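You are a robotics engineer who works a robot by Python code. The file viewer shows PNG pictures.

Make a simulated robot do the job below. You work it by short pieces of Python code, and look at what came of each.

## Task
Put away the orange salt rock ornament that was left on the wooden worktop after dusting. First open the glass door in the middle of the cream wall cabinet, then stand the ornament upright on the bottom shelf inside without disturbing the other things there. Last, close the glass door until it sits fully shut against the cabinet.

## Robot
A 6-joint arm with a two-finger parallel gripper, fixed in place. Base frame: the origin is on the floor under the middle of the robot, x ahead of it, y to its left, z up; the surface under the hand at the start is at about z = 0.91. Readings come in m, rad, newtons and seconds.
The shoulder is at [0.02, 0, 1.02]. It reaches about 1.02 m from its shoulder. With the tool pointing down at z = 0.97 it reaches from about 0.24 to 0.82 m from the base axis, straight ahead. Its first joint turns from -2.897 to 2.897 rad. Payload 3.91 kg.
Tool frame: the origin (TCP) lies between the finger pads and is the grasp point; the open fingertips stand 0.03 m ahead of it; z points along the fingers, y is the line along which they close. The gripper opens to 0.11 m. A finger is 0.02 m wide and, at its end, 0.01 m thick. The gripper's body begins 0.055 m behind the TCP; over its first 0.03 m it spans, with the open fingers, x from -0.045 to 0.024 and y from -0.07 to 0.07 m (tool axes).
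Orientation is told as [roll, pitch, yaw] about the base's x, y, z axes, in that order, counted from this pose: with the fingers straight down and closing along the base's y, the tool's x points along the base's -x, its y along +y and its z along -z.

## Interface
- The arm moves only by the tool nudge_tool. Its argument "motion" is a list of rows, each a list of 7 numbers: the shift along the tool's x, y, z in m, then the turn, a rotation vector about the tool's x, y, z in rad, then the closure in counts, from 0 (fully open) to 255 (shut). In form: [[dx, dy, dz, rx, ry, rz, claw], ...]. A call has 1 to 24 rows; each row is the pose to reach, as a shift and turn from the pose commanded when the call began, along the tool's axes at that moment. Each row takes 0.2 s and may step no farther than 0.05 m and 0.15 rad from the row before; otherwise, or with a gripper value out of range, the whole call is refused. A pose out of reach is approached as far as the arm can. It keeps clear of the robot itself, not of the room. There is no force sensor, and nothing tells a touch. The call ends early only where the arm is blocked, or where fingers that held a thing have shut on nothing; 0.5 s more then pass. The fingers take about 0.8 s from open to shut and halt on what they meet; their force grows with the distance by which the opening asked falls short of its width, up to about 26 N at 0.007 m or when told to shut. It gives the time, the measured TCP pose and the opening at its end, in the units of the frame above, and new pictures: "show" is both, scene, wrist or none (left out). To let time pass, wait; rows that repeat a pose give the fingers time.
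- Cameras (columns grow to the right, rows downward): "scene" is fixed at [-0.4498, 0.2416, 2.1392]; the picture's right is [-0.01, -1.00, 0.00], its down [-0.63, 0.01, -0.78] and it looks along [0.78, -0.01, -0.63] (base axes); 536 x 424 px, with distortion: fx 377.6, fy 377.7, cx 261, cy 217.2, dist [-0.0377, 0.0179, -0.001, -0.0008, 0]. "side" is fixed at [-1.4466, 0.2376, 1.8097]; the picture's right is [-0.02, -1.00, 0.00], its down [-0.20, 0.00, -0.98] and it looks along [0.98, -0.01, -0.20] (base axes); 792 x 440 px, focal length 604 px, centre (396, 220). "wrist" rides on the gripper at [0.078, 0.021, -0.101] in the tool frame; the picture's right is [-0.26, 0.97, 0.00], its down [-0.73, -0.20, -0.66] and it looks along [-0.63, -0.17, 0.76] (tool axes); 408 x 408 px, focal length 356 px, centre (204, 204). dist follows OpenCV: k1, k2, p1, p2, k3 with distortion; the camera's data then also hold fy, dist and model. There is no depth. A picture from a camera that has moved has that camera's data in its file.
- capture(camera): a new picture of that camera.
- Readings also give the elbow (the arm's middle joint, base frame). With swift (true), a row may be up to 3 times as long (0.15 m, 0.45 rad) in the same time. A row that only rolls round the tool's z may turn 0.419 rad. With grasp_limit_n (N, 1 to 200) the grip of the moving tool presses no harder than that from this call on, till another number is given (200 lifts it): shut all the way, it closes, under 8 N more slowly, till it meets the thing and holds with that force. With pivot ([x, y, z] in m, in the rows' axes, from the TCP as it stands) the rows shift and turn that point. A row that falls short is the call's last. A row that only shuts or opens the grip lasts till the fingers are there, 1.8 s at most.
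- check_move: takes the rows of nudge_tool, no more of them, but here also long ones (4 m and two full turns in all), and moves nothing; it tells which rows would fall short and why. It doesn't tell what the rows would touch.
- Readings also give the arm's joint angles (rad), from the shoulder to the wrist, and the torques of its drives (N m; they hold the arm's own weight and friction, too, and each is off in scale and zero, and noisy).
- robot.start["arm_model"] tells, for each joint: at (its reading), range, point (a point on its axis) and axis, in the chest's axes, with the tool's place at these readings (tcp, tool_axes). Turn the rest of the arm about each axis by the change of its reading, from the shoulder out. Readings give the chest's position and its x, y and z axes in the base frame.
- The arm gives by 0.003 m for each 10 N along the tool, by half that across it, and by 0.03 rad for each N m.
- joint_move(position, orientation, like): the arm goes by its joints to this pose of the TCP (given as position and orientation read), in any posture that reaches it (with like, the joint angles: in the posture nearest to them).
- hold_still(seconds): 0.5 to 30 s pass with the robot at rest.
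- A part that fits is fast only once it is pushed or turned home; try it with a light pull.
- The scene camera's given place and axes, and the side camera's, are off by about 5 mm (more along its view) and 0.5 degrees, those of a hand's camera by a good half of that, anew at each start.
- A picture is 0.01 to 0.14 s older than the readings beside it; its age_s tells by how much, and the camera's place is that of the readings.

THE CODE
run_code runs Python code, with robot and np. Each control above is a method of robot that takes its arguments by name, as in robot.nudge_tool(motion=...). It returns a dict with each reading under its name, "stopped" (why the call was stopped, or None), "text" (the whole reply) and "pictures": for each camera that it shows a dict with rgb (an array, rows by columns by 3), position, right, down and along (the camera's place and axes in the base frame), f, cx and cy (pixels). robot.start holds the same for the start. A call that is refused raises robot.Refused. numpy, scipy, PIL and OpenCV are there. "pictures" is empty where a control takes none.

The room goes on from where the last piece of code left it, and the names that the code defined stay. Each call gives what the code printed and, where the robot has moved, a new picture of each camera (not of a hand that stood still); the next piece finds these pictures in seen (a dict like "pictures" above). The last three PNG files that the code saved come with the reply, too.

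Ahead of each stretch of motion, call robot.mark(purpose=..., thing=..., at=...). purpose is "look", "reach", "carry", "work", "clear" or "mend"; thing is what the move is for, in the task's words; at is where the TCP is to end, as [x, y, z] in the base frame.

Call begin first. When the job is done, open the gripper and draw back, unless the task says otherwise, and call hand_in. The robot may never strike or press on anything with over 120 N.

Request:
begin()

```text
The code runs in /workdir/runs/start0.
t: 0.0
position: [0.3281, 0.0087, 1.2767]
orientation: [0.001, 0.0, -0.001]
finger_gap: 0.1099
joint angles: [-0.03, -0.147, 0.0, 1.517, 0.0, 1.77, 0.031]
joint torques: [0.5, -3.89, 0.66, -9.83, -0.08, -0.04, 0.01]
elbow: [-0.0701, -0.0029, 1.4314]
chest position: [0.0002, -0.0002, 1.0203]
chest axes: [[1.0, 0.0, 0.0], [0.0, 1.0, 0.0], [0.0, 0.0, 1.0]]
at 0 s; pictures: scene, wrist, side
```

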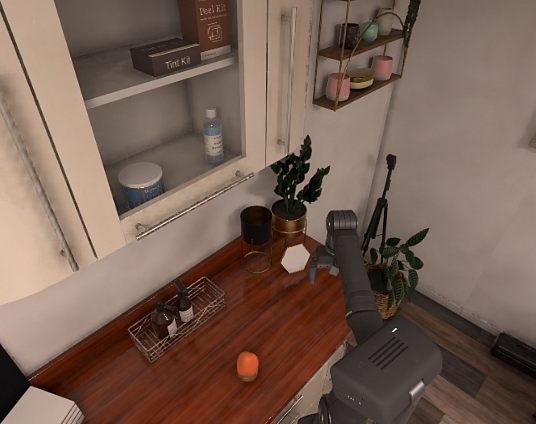

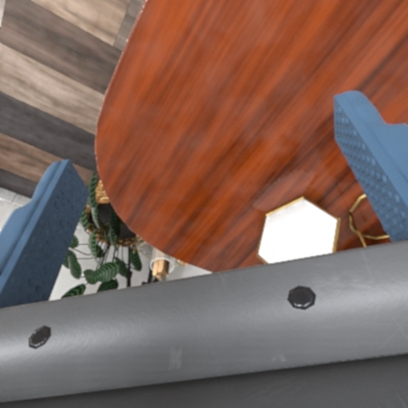

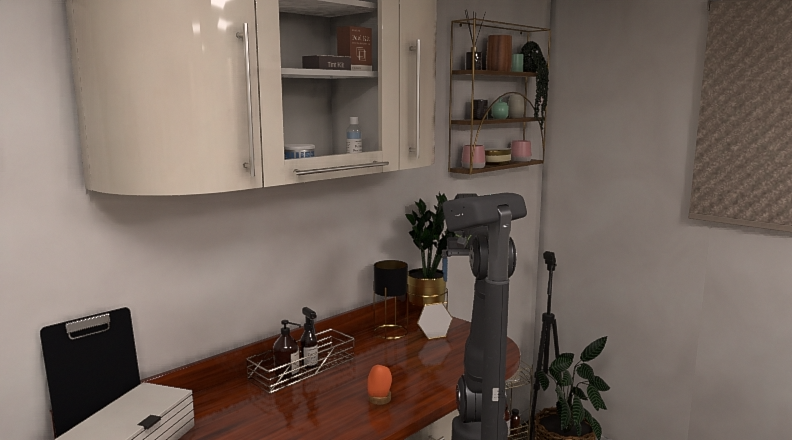

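```python
import numpy as np, cv2, json
from PIL import Image
print(robot.start.keys())
for k,v in robot.start.items():
    if k!='pictures': print(k, v)
for k,v in robot.start['pictures'].items():
    print(k, {a:(b if a!='rgb' else b.shape) for a,b in v.items()})
P=robot.start['pictures']
def up(img,name,s=3,box=None):
    im=Image.fromarray(img)
    if box: im=im.crop(box)
    im=im.resize((int(im.width*s),int(im.height*s)),Image.LANCZOS); im.save(name)
up(P['scene']['rgb'],'scene.png',3)
up(P['side']['rgb'],'side.png',2.4)
```

```text
dict_keys(['stopped', 'text', 't', 'position', 'orientation', 'finger_gap', 'joint angles', 'joint torques', 'elbow', 'chest position', 'chest axes', 'pictures', 'arm_model'])
stopped None
text t: 0.0
position: [0.3281, 0.0087, 1.2767]
orientation: [0.001, 0.0, -0.001]
finger_gap: 0.1099
joint angles: [-0.03, -0.147, 0.0, 1.517, 0.0, 1.77, 0.031]
joint torques: [0.5, -3.89, 0.66, -9.83, -0.08, -0.04, 0.01]
elbow: [-0.0701, -0.0029, 1.4314]
chest position: [0.0002, -0.0002, 1.0203]
chest axes: [[1.0, 0.0, 0.0], [0.0, 1.0, 0.0], [0.0, 0.0, 1.0]]
t 0.0
position [0.3281, 0.0087, 1.2767]
orientation [0.001, 0.0, -0.001]
finger_gap 0.1099
joint angles [-0.03, -0.147, 0.0, 1.517, 0.0, 1.77, 0.031]
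joint torques [0.5, -3.89, 0.66, -9.83, -0.08, -0.04, 0.01]
elbow [-0.0701, -0.0029, 1.4314]
chest position [0.0002, -0.0002, 1.0203]
chest axes [[1.0, 0.0, 0.0], [0.0, 1.0, 0.0], [0.0, 0.0, 1.0]]
arm_model {'at': [-0.03037, -0.14643, 0.0, 1.51739, -0.00017, 1.76959, 0.03107], 'range': [[-2.86234, 2.86234], [-1.46608, 2.05949], [0.0, 0.0], [0.03491, 2.6529], [-2.86234, 2.86234], [-2.00713, 2.00713], [-3.00197, 3.00197]], 'point': [[0.02, 0.0, -0.17], [0.02, 0.0, 0.0], [0.0016, -0.0006, 0.1247], [-0.071, -0.0028, 0.4111], [0.0604, 0.0012, 0.4071], [0.3269, 0.0093, 0.4611], [0.3269, 0.0093, 0.3911]], 'axis': [[0.0, 0.0, -1.0], [-0.0304, 0.9995, 0.0], [0.0, 0.0, 0.0], [-0.0304, 0.9995, 0.0], [0.9796, 0.0298, 0.1986], [-0.0304, 0.9995, -0.0002], [0.0011, -0.0002, -1.0]], 'slides': [False, False, False, False, False, False, False], 'tcp': [0.3271, 0.0093, 0.2561], 'tool_axes': [[-1.0, 0.0006, -0.0011], [0.0006, 1.0, -0.0002], [0.0011, -0.0002, -1.0]]}
scene {'position': array([-0.4498,  0.2416,  2.1392]), 'right': array([-0.0133, -0.9999,  0.    ]), 'down': array([-0.6259,  0.0083, -0.7799]), 'along': array([ 0.7798, -0.0104, -0.6259]), 'f': 377.6, 'cx': 261.0, 'cy': 217.2, 'fy': 377.7, 'dist': array([-0.0377,  0.0179, -0.001 , -0.0008,  0.    ]), 'model': 'radial', 'age_s': 0.08, 'rgb': (424, 536, 3)}
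wrist {'position': array([0.2484, 0.0294, 1.3788]), 'right': array([ 2.589e-01,  9.659e-01, -4.000e-04]), 'down': array([ 0.7286, -0.195 ,  0.6566]), 'along': array([ 0.6342, -0.1702, -0.7542]), 'f': 355.9, 'cx': 204.0, 'cy': 204.0, 'age_s': 0.046, 'rgb': (408, 408, 3)}
side {'position': array([-1.4466,  0.2376,  1.8097]), 'right': array([-0.0152, -0.9999,  0.    ]), 'down': array([-0.2029,  0.0031, -0.9792]), 'along': array([ 0.9791, -0.0149, -0.2029]), 'f': 604.4, 'cx': 396.0, 'cy': 220.0, 'age_s': 0.102, 'rgb': (440, 792, 3)}
at 0 s; pictures: scene.png, side.png
```

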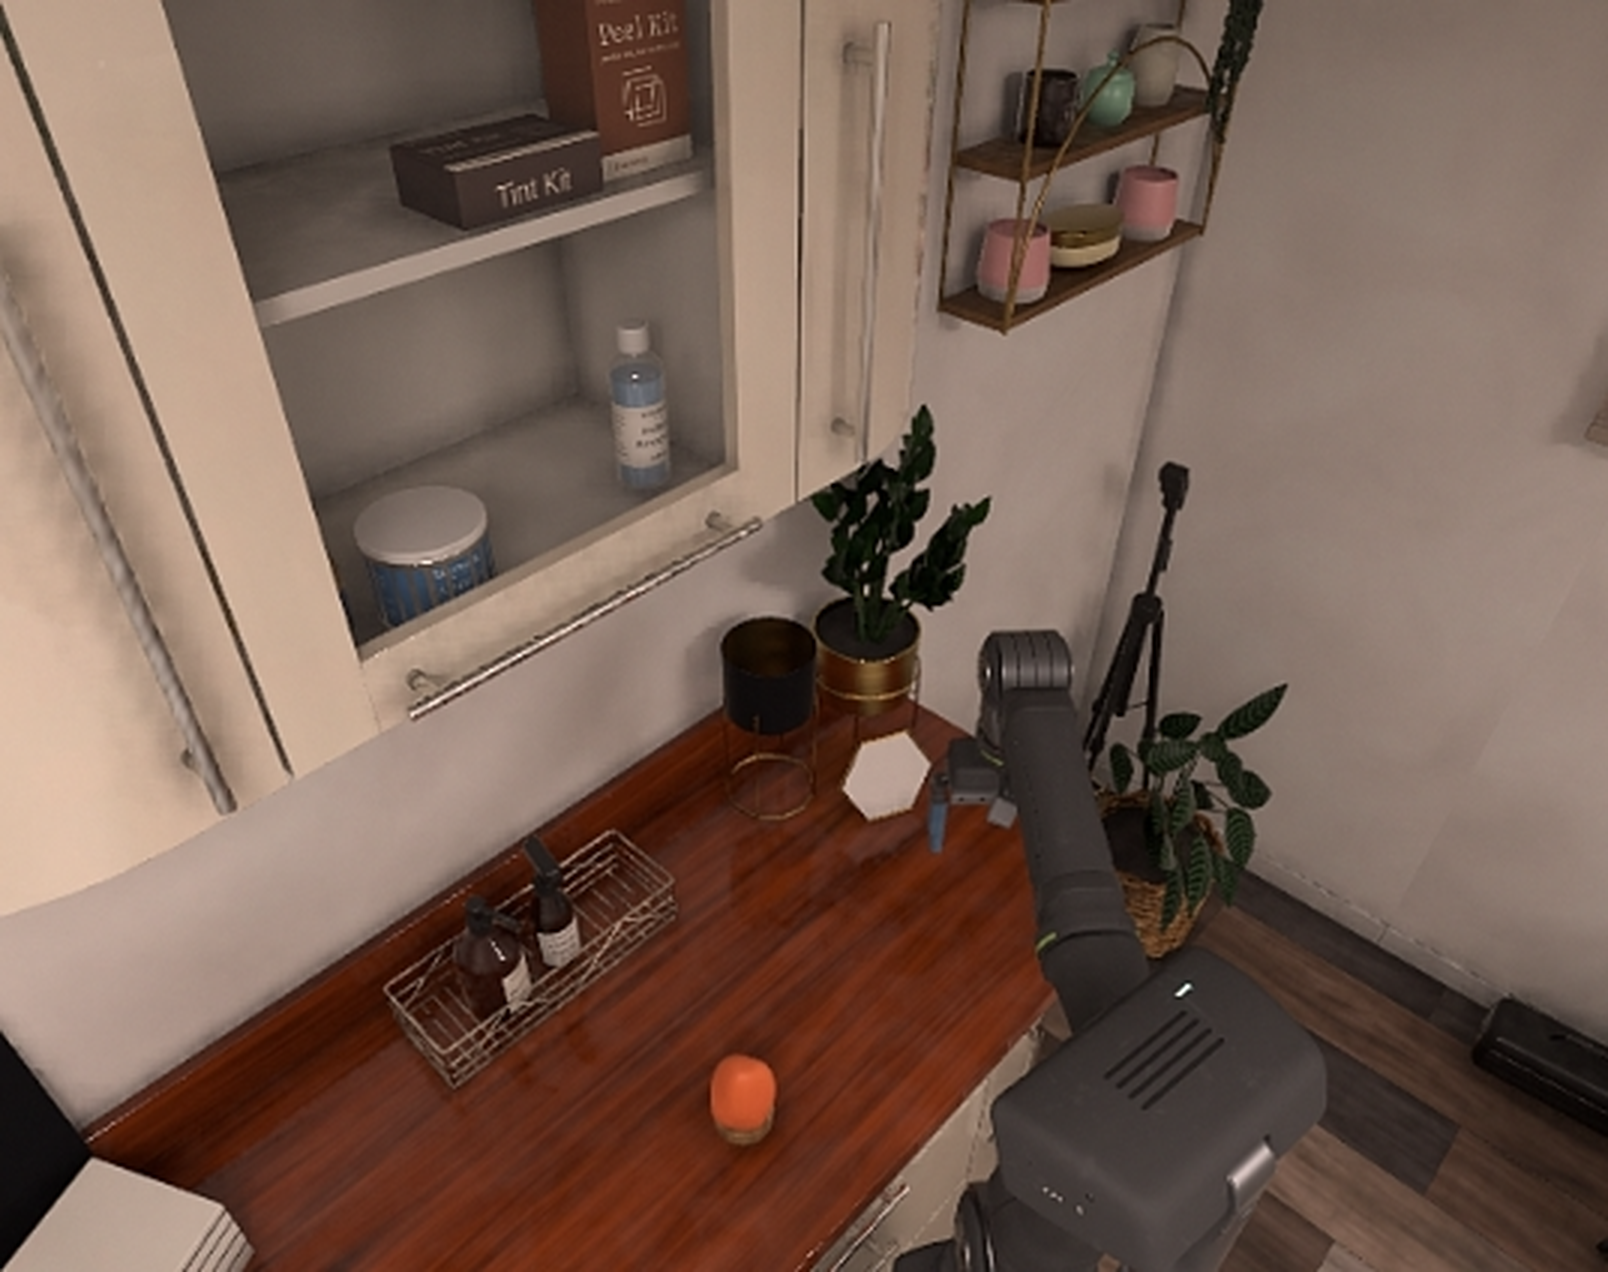

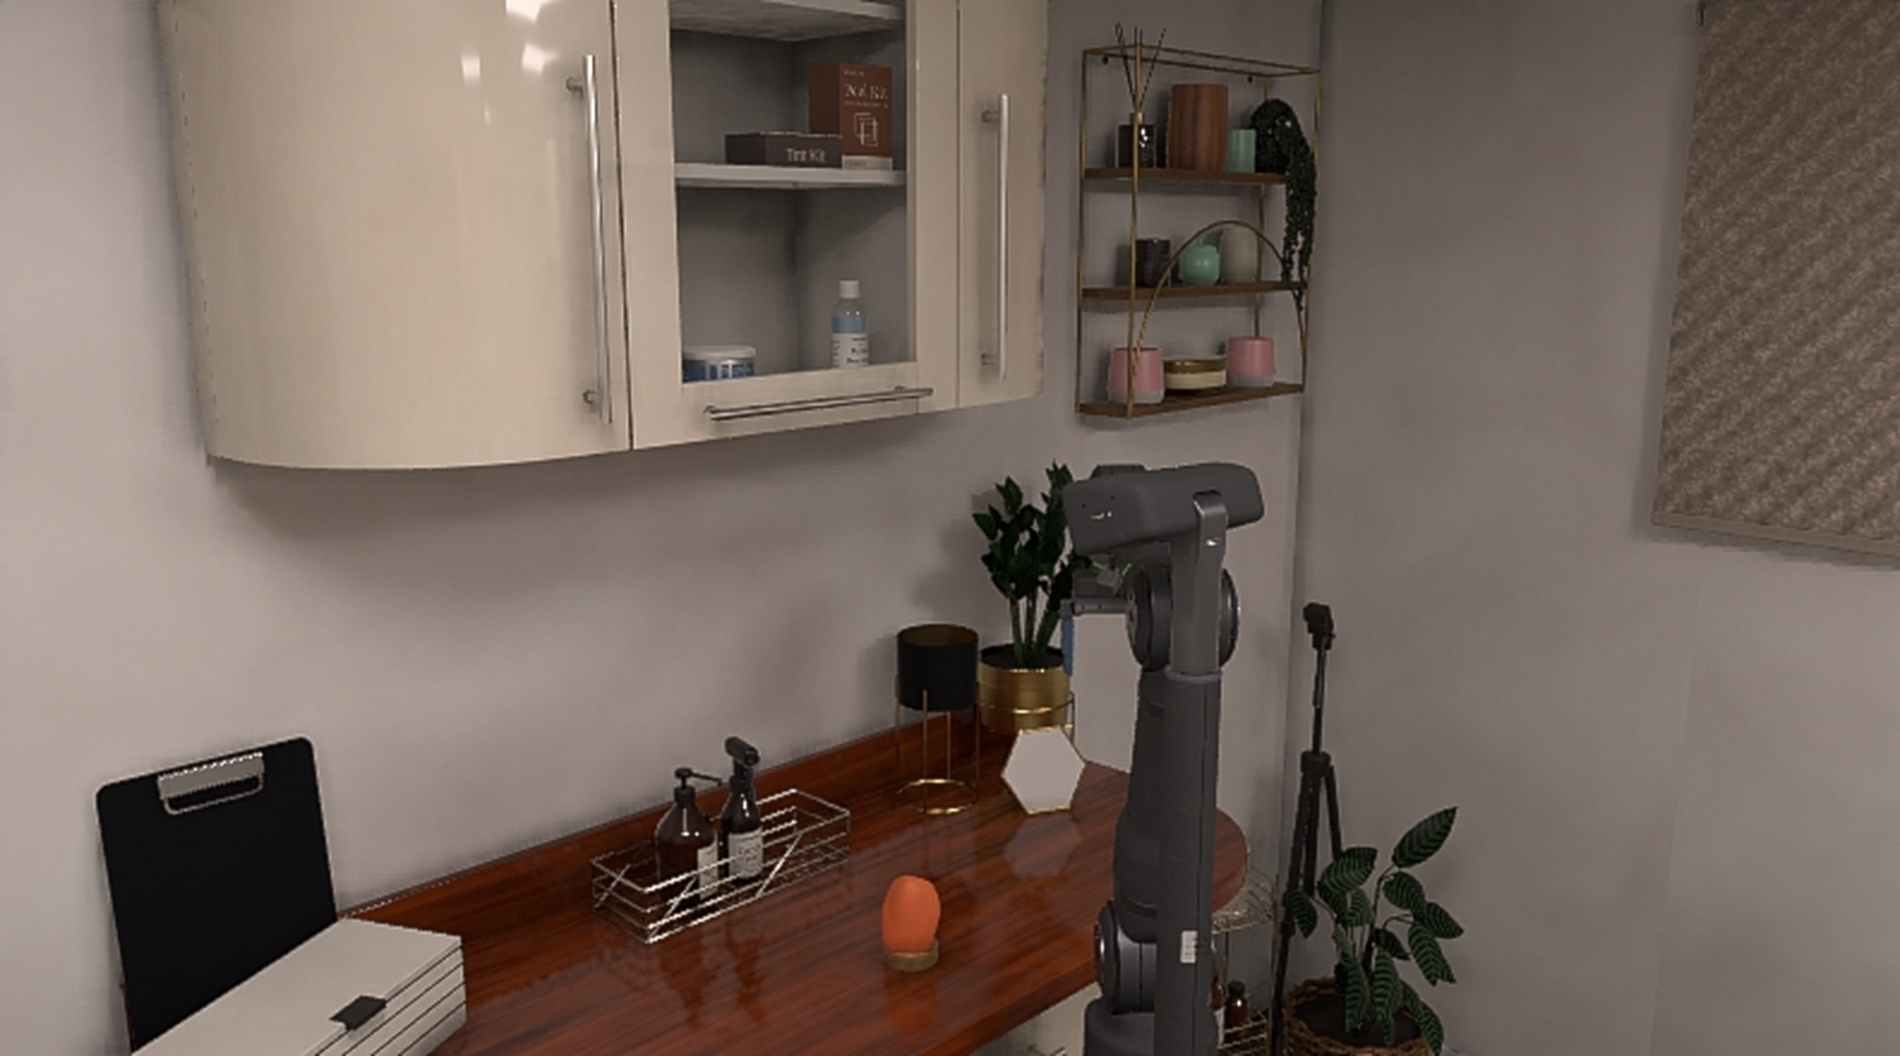

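```python
def cap(cam,n=6):
    ims=[]
    for i in range(n):
        r=robot.capture(camera=cam)
        p=r['pictures'][cam]; ims.append(p['rgb'].astype(float))
    p=dict(p); p['rgb']=np.mean(ims,0).round().astype(np.uint8); return p
S0=cap('scene'); D0=cap('side')
def grid(img,name,box,s=6,step=10,gain=1.0):
    x0,y0,x1,y1=box
    im=np.clip(img[y0:y1,x0:x1].astype(float)*gain,0,255).astype(np.uint8)
    im=cv2.resize(im,None,fx=s,fy=s,interpolation=cv2.INTER_CUBIC)
    im=np.ascontiguousarray(im)
    for x in range((x0//step+1)*step,x1,step):
        X=int((x-x0+0.5)*s); cv2.line(im,(X,0),(X,8),(0,255,0),1); cv2.putText(im,str(x),(X-12,20),0,0.4,(0,255,0),1)
        for y in range((y0//step+1)*step,y1,step):
            Y=int((y-y0+0.5)*s); cv2.circle(im,(X,Y),1,(0,255,0),-1)
    for y in range((y0//step+1)*step,y1,step):
        Y=int((y-y0+0.5)*s); cv2.line(im,(0,Y),(8,Y),(0,255,0),1); cv2.putText(im,str(y),(10,Y+4),0,0.4,(0,255,0),1)
    Image.fromarray(im).save(name)
grid(S0['rgb'],'a.png',(60,130,300,290),7)
grid(D0['rgb'],'b.png',(230,100,440,210),8)
grid(D0['rgb'],'c.png',(230,0,440,110),8)
```

```text
at 0 s; pictures: a.png, b.png, c.png
```

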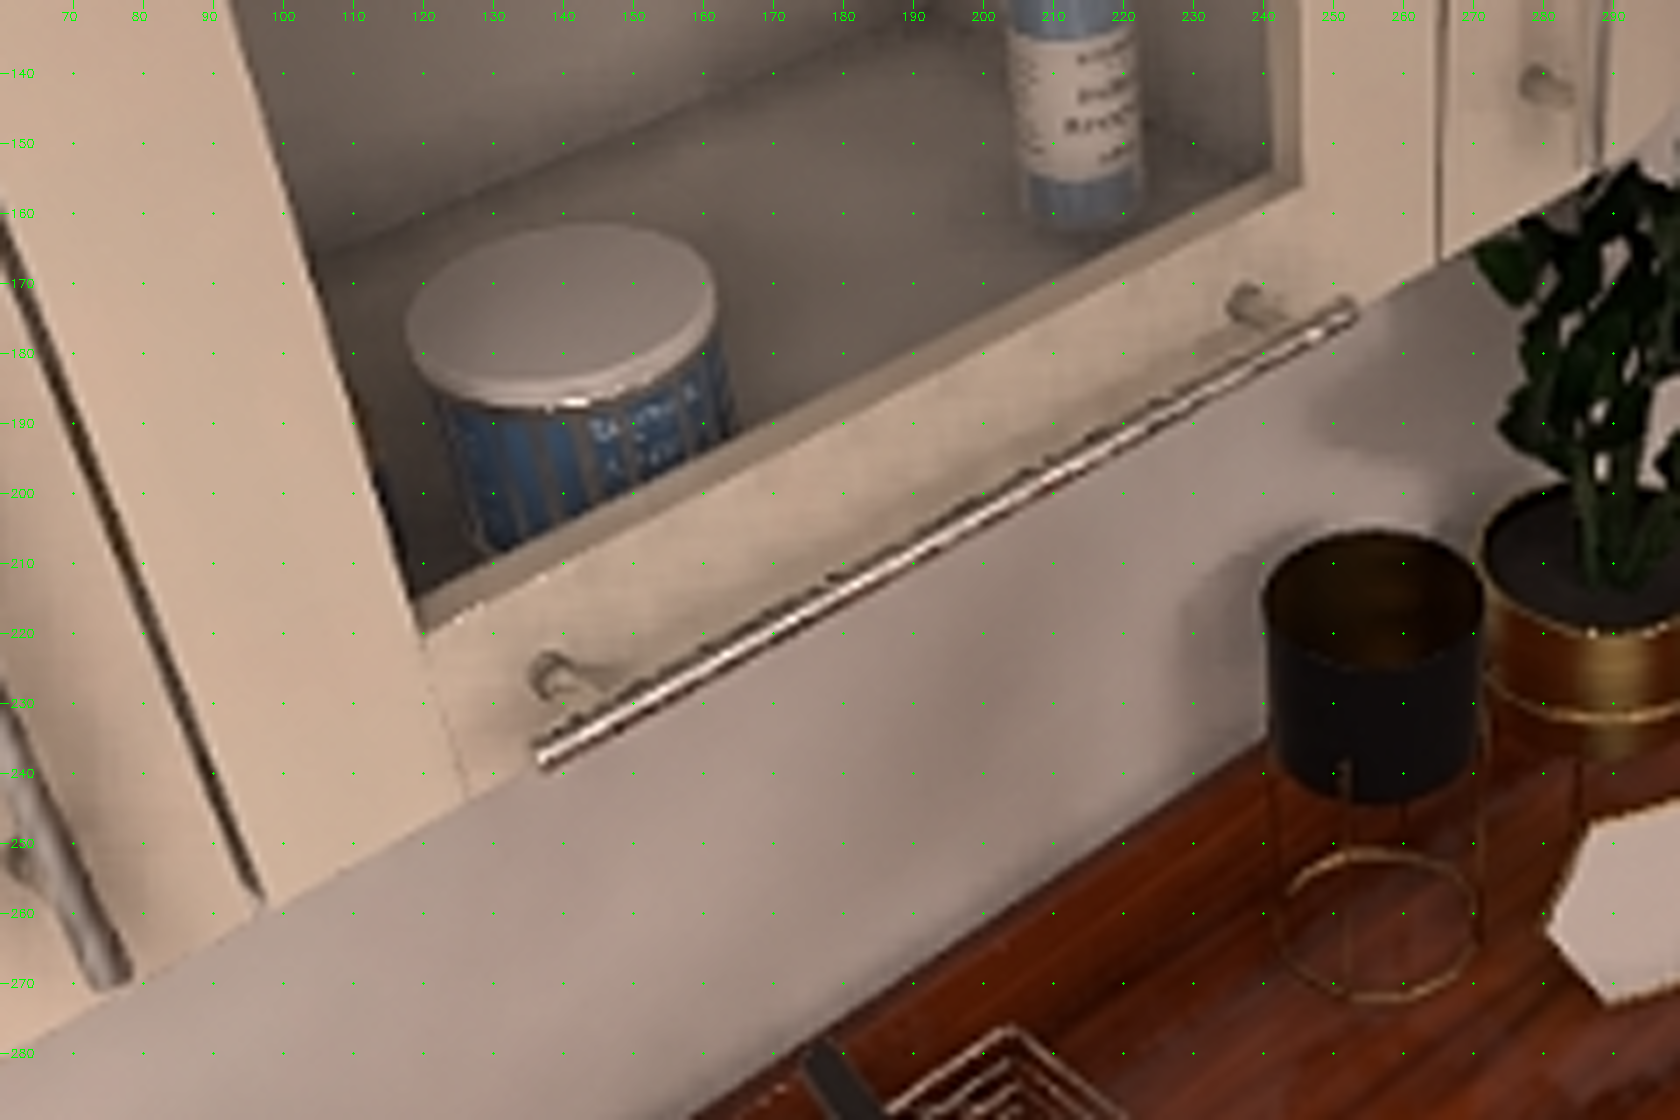

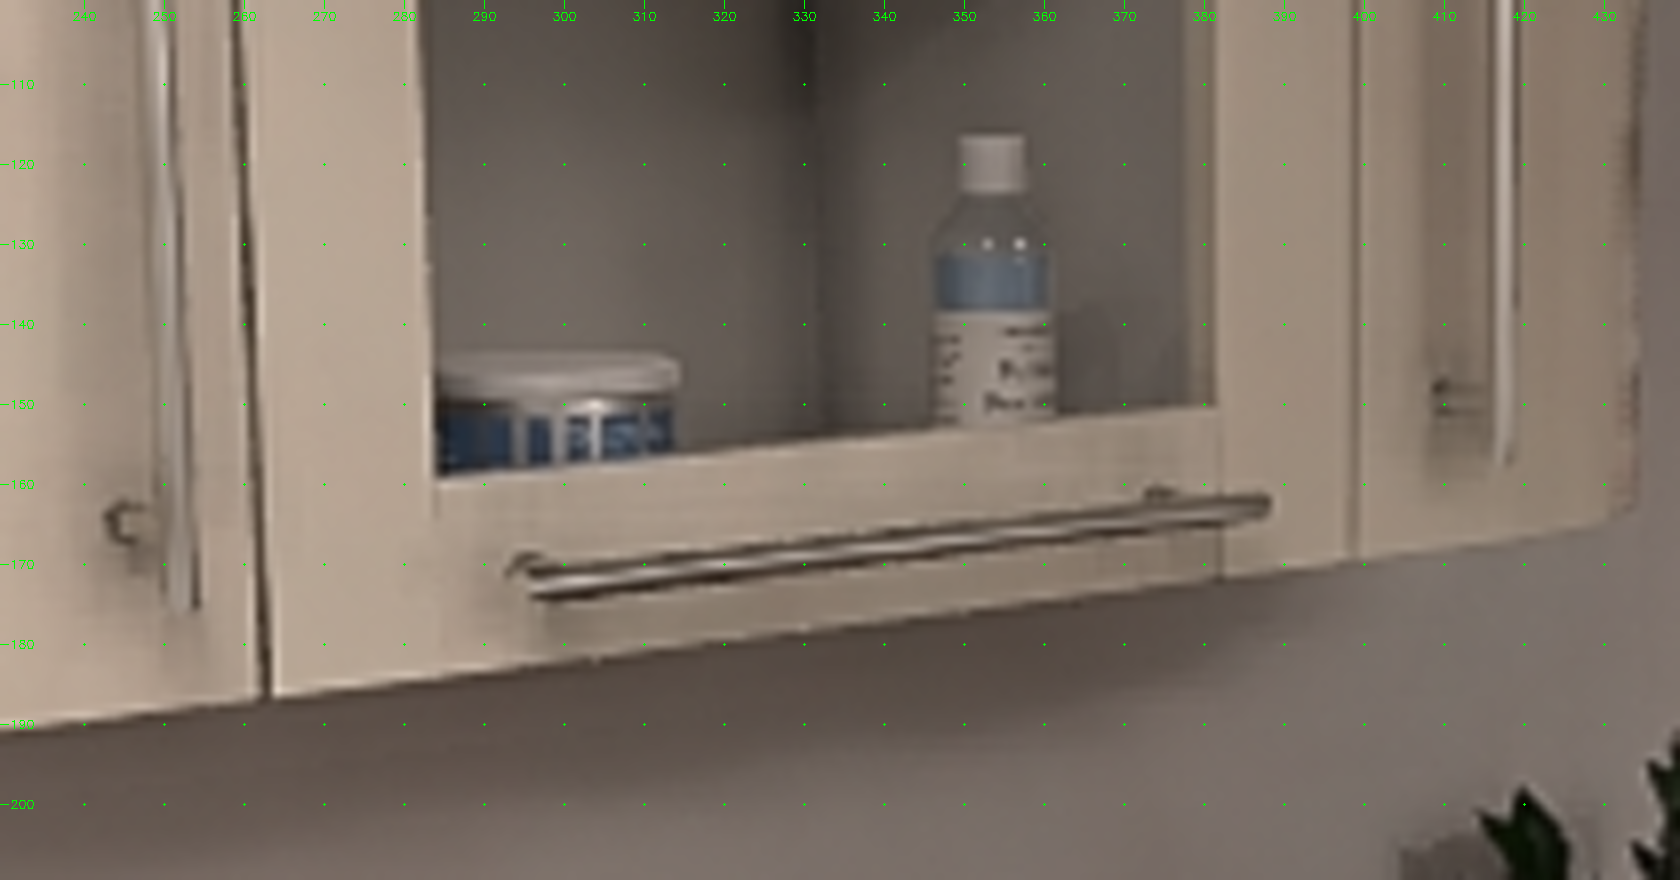

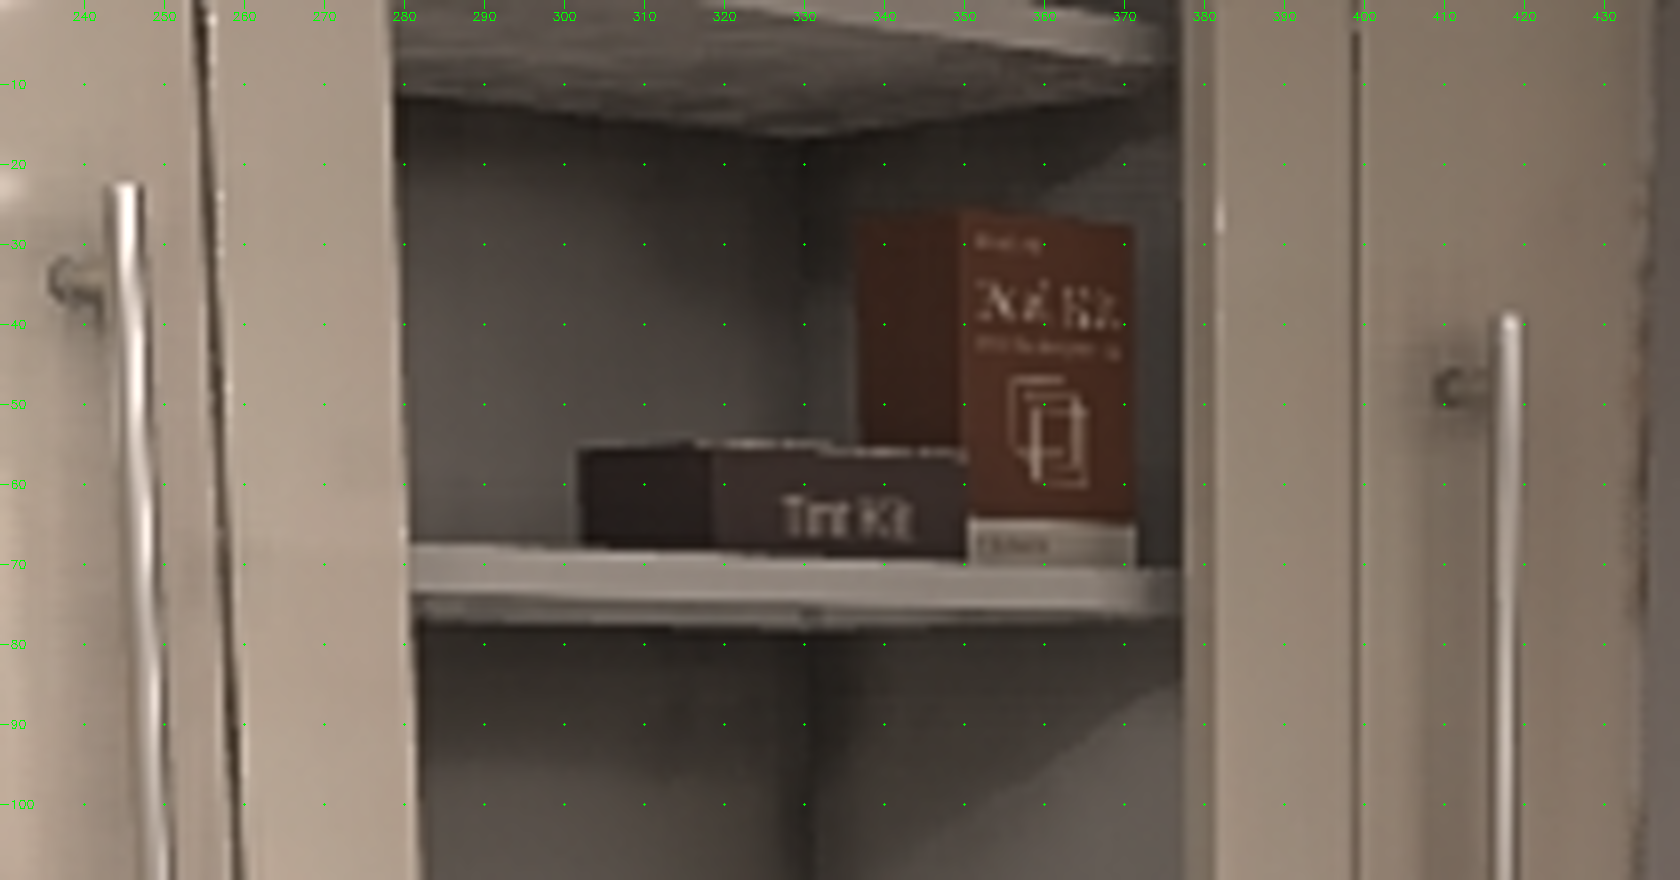

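```python
def ray(p,u,v):
    if 'dist' in p and p['dist'] is not None:
        K=np.array([[p['f'],0,p['cx']],[0,p.get('fy',p['f']),p['cy']],[0,0,1]])
        x,y=cv2.undistortPoints(np.array([[[u,v]]],float),K,np.array(p['dist'],float)).ravel()
    else:
        x=(u-p['cx'])/p['f']; y=(v-p['cy'])/p['f']
    d=np.array(p['along'])+x*np.array(p['right'])+y*np.array(p['down'])
    return np.array(p['position'],float), d/np.linalg.norm(d)
def proj(p,X):
    X=np.atleast_2d(X)-np.array(p['position'])
    c=np.stack([X@np.array(p['right']),X@np.array(p['down']),X@np.array(p['along'])],1)
    x=c[:,0]/c[:,2]; y=c[:,1]/c[:,2]
    if 'dist' in p:
        k1,k2,p1,p2,k3=p['dist']; r2=x*x+y*y; k=1+k1*r2+k2*r2**2+k3*r2**3
        x,y=x*k+2*p1*x*y+p2*(r2+2*x*x), y*k+p1*(r2+2*y*y)+2*p2*x*y
    return np.stack([p['cx']+p['f']*x,p['cy']+p.get('fy',p['f'])*y],1).squeeze()
def tri(*obs):
    A=np.zeros((3,3));b=np.zeros(3);R=[]
    for p,u,v in obs:
        o,d=ray(p,u,v); M=np.eye(3)-np.outer(d,d); A+=M;b+=M@o;R.append((o,M))
    X=np.linalg.solve(A,b)
    return X,[round(float(np.linalg.norm(M@(X-o))),4) for o,M in R]
def onz(p,u,v,z):
    o,d=ray(p,u,v); return o+d*(z-o[2])/d[2]
np.set_printoptions(precision=4,suppress=True)
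pts={'doorBL':((97,258.5),(262.7,186.7)),'doorBR':((265.3,166.7),(398.8,169.3)),
'winBL':((120,220.3),(284,159.3)),'winBR':((245.5,155.8),(381.7,150.2)),
'hL':((136.3,238),(296,172.7)),'hR':((253,173.7),(388,162.5)),
'postL':((138.3,226),(295,171)),'postR':((237.7,173.2),(374.3,162.2)),
'bottletop':((210.5,108),(353.5,116.5)),'jar':((139.7,173.5),(298.5,145)),
'lhbot':((75.5,270),(252.3,175.7)),'rhtop':((294,7.5),(418.2,38.8)),'rpostb':((279.5,141.5),(410,148.8)),'rpostt':((283.5,17.3),(410.5,47.7)),
'orn':((247,356),(379,366))}
T={}
for k,(a,b) in pts.items():
    T[k],e=tri((S0,*a),(D0,*b)); print(k,T[k],e)
grid(S0['rgb'],'a.png',(215,335,280,395),14,5)
grid(D0['rgb'],'b.png',(350,355,410,415),14,5)
grid(S0['rgb'],'c.png',(50,0,300,160),7,10,1.3)
```

```text
doorBL [0.1109 0.5676 1.5797] [0.0086, 0.0086]
doorBR [0.483  0.208  1.5756] [0.0088, 0.0088]
winBL [0.1558 0.517  1.6455] [0.008, 0.008]
winBR [0.4278 0.262  1.6423] [0.0087, 0.0087]
hL [0.1382 0.4849 1.612 ] [0.009, 0.009]
hR [0.395  0.2427 1.6075] [0.0087, 0.0087]
postL [0.1788 0.4922 1.611 ] [0.0075, 0.0075]
postR [0.3955 0.2836 1.6088] [0.0079, 0.0079]
bottletop [0.4986 0.3519 1.7439] [0.0092, 0.0092]
jar [0.2905 0.4998 1.6732] [0.0109, 0.0109]
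lhbot [0.0429 0.577  1.6173] [0.0077, 0.0077]
rhtop [0.5118 0.146  1.9793] [0.0075, 0.0075]
rpostb [0.5173 0.1693 1.6378] [0.007, 0.007]
rpostt [0.5331 0.1684 1.9545] [0.0068, 0.0068]
orn [0.2204 0.2703 1.0227] [0.0077, 0.0077]
at 0 s; pictures: a.png, b.png, c.png
```

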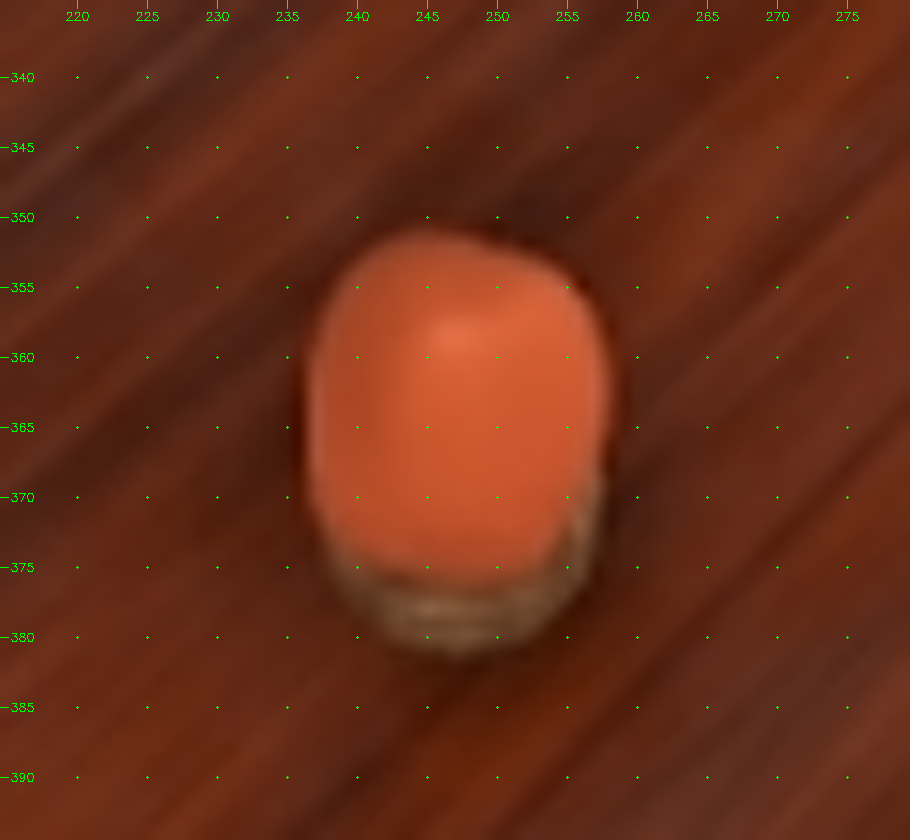

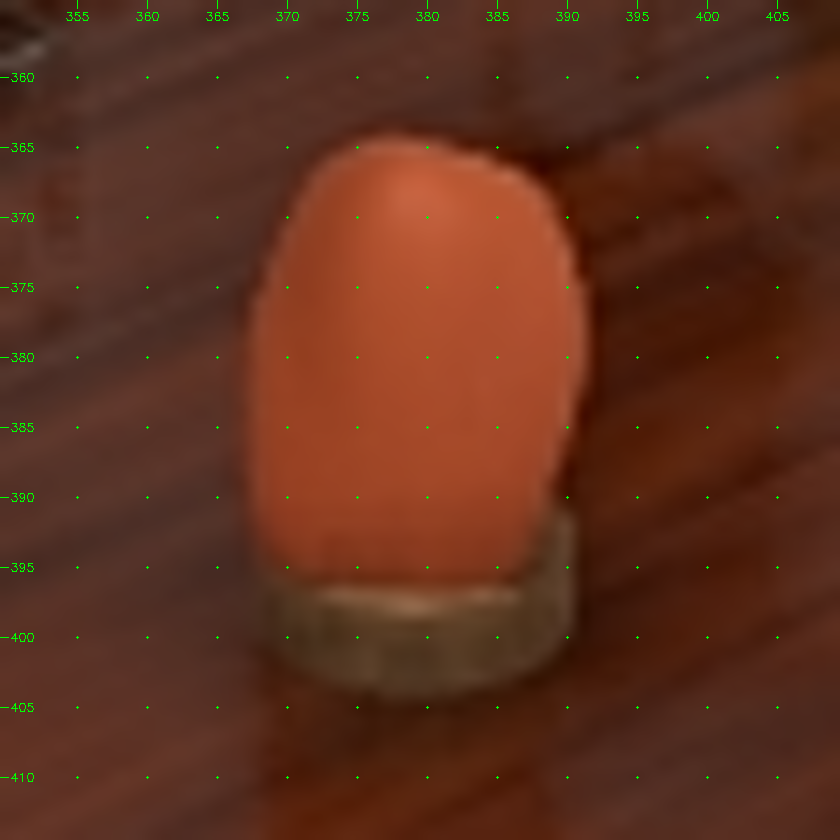

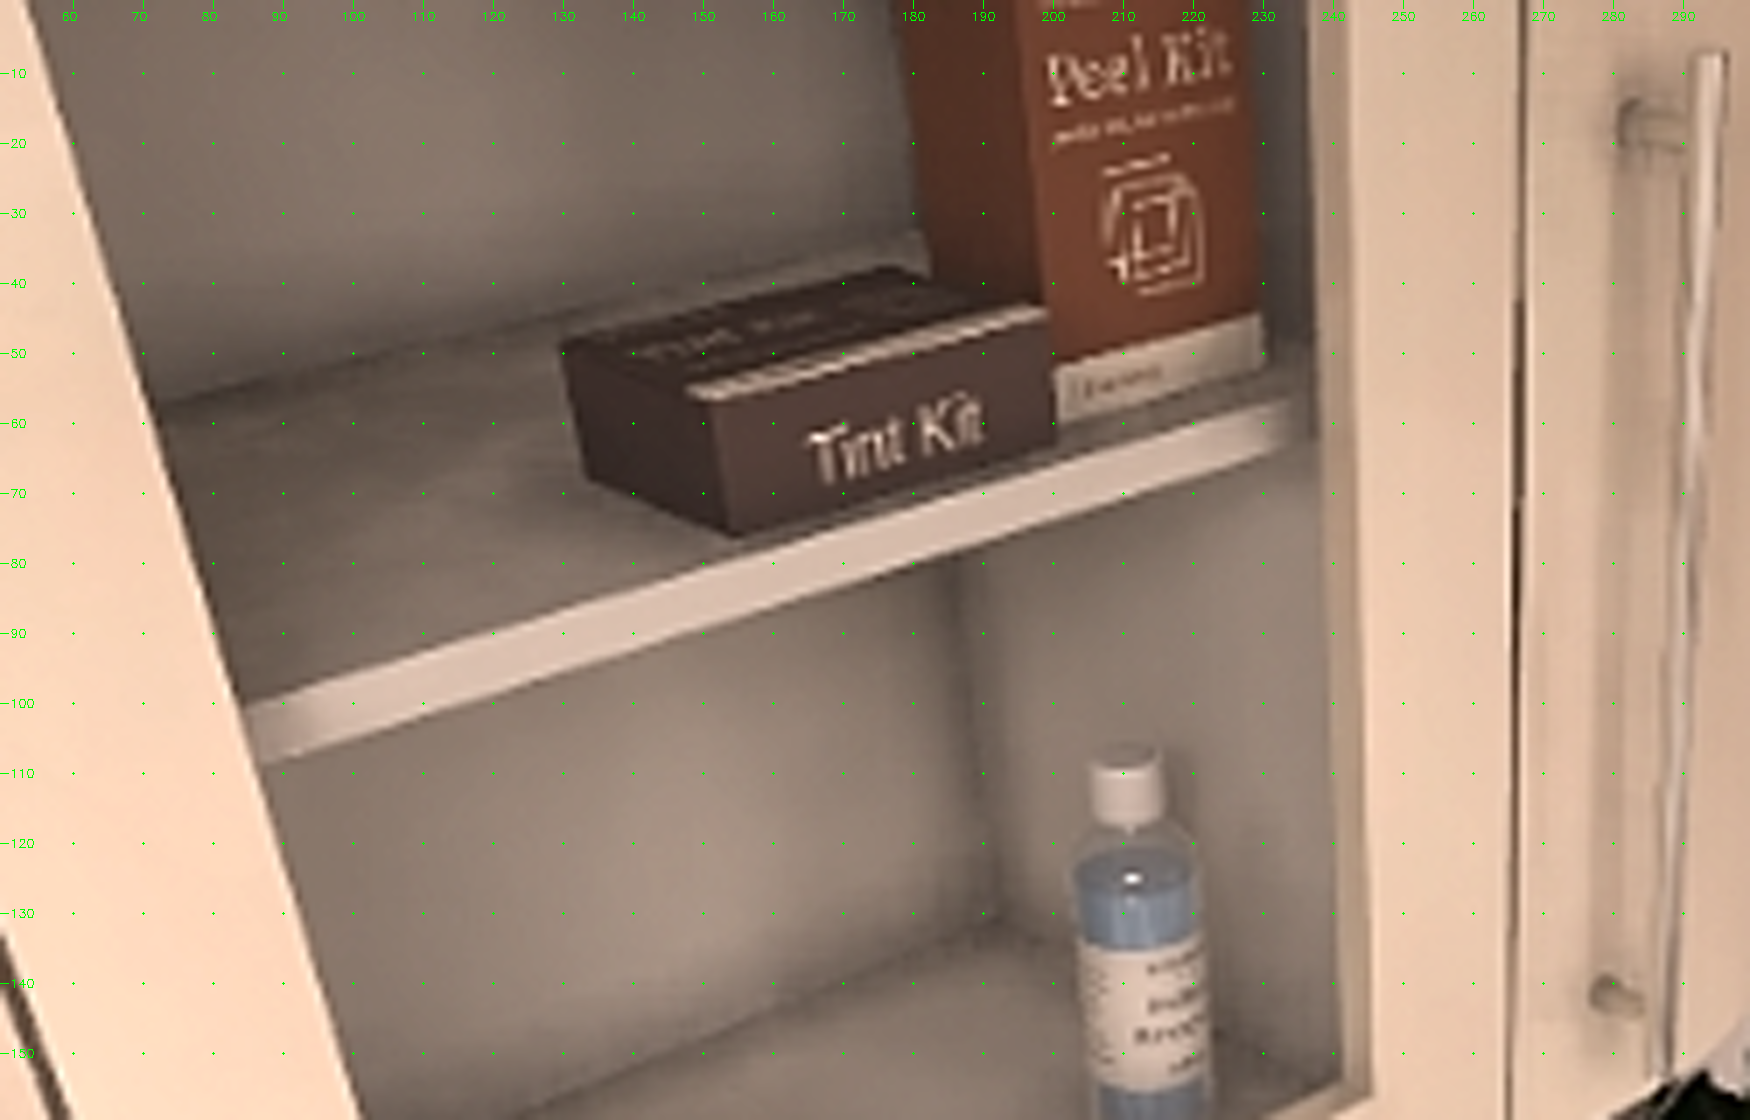

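```python
W0=cap('wrist')
grid(S0['rgb'],'a.png',(270,200,370,300),11,5,1.6)
grid(D0['rgb'],'b.png',(405,225,495,345),10,5,1.6)
grid(W0['rgb'],'c.png',(240,70,408,280),6,10,1.0)
```

```text
at 0 s; pictures: a.png, b.png, c.png
```

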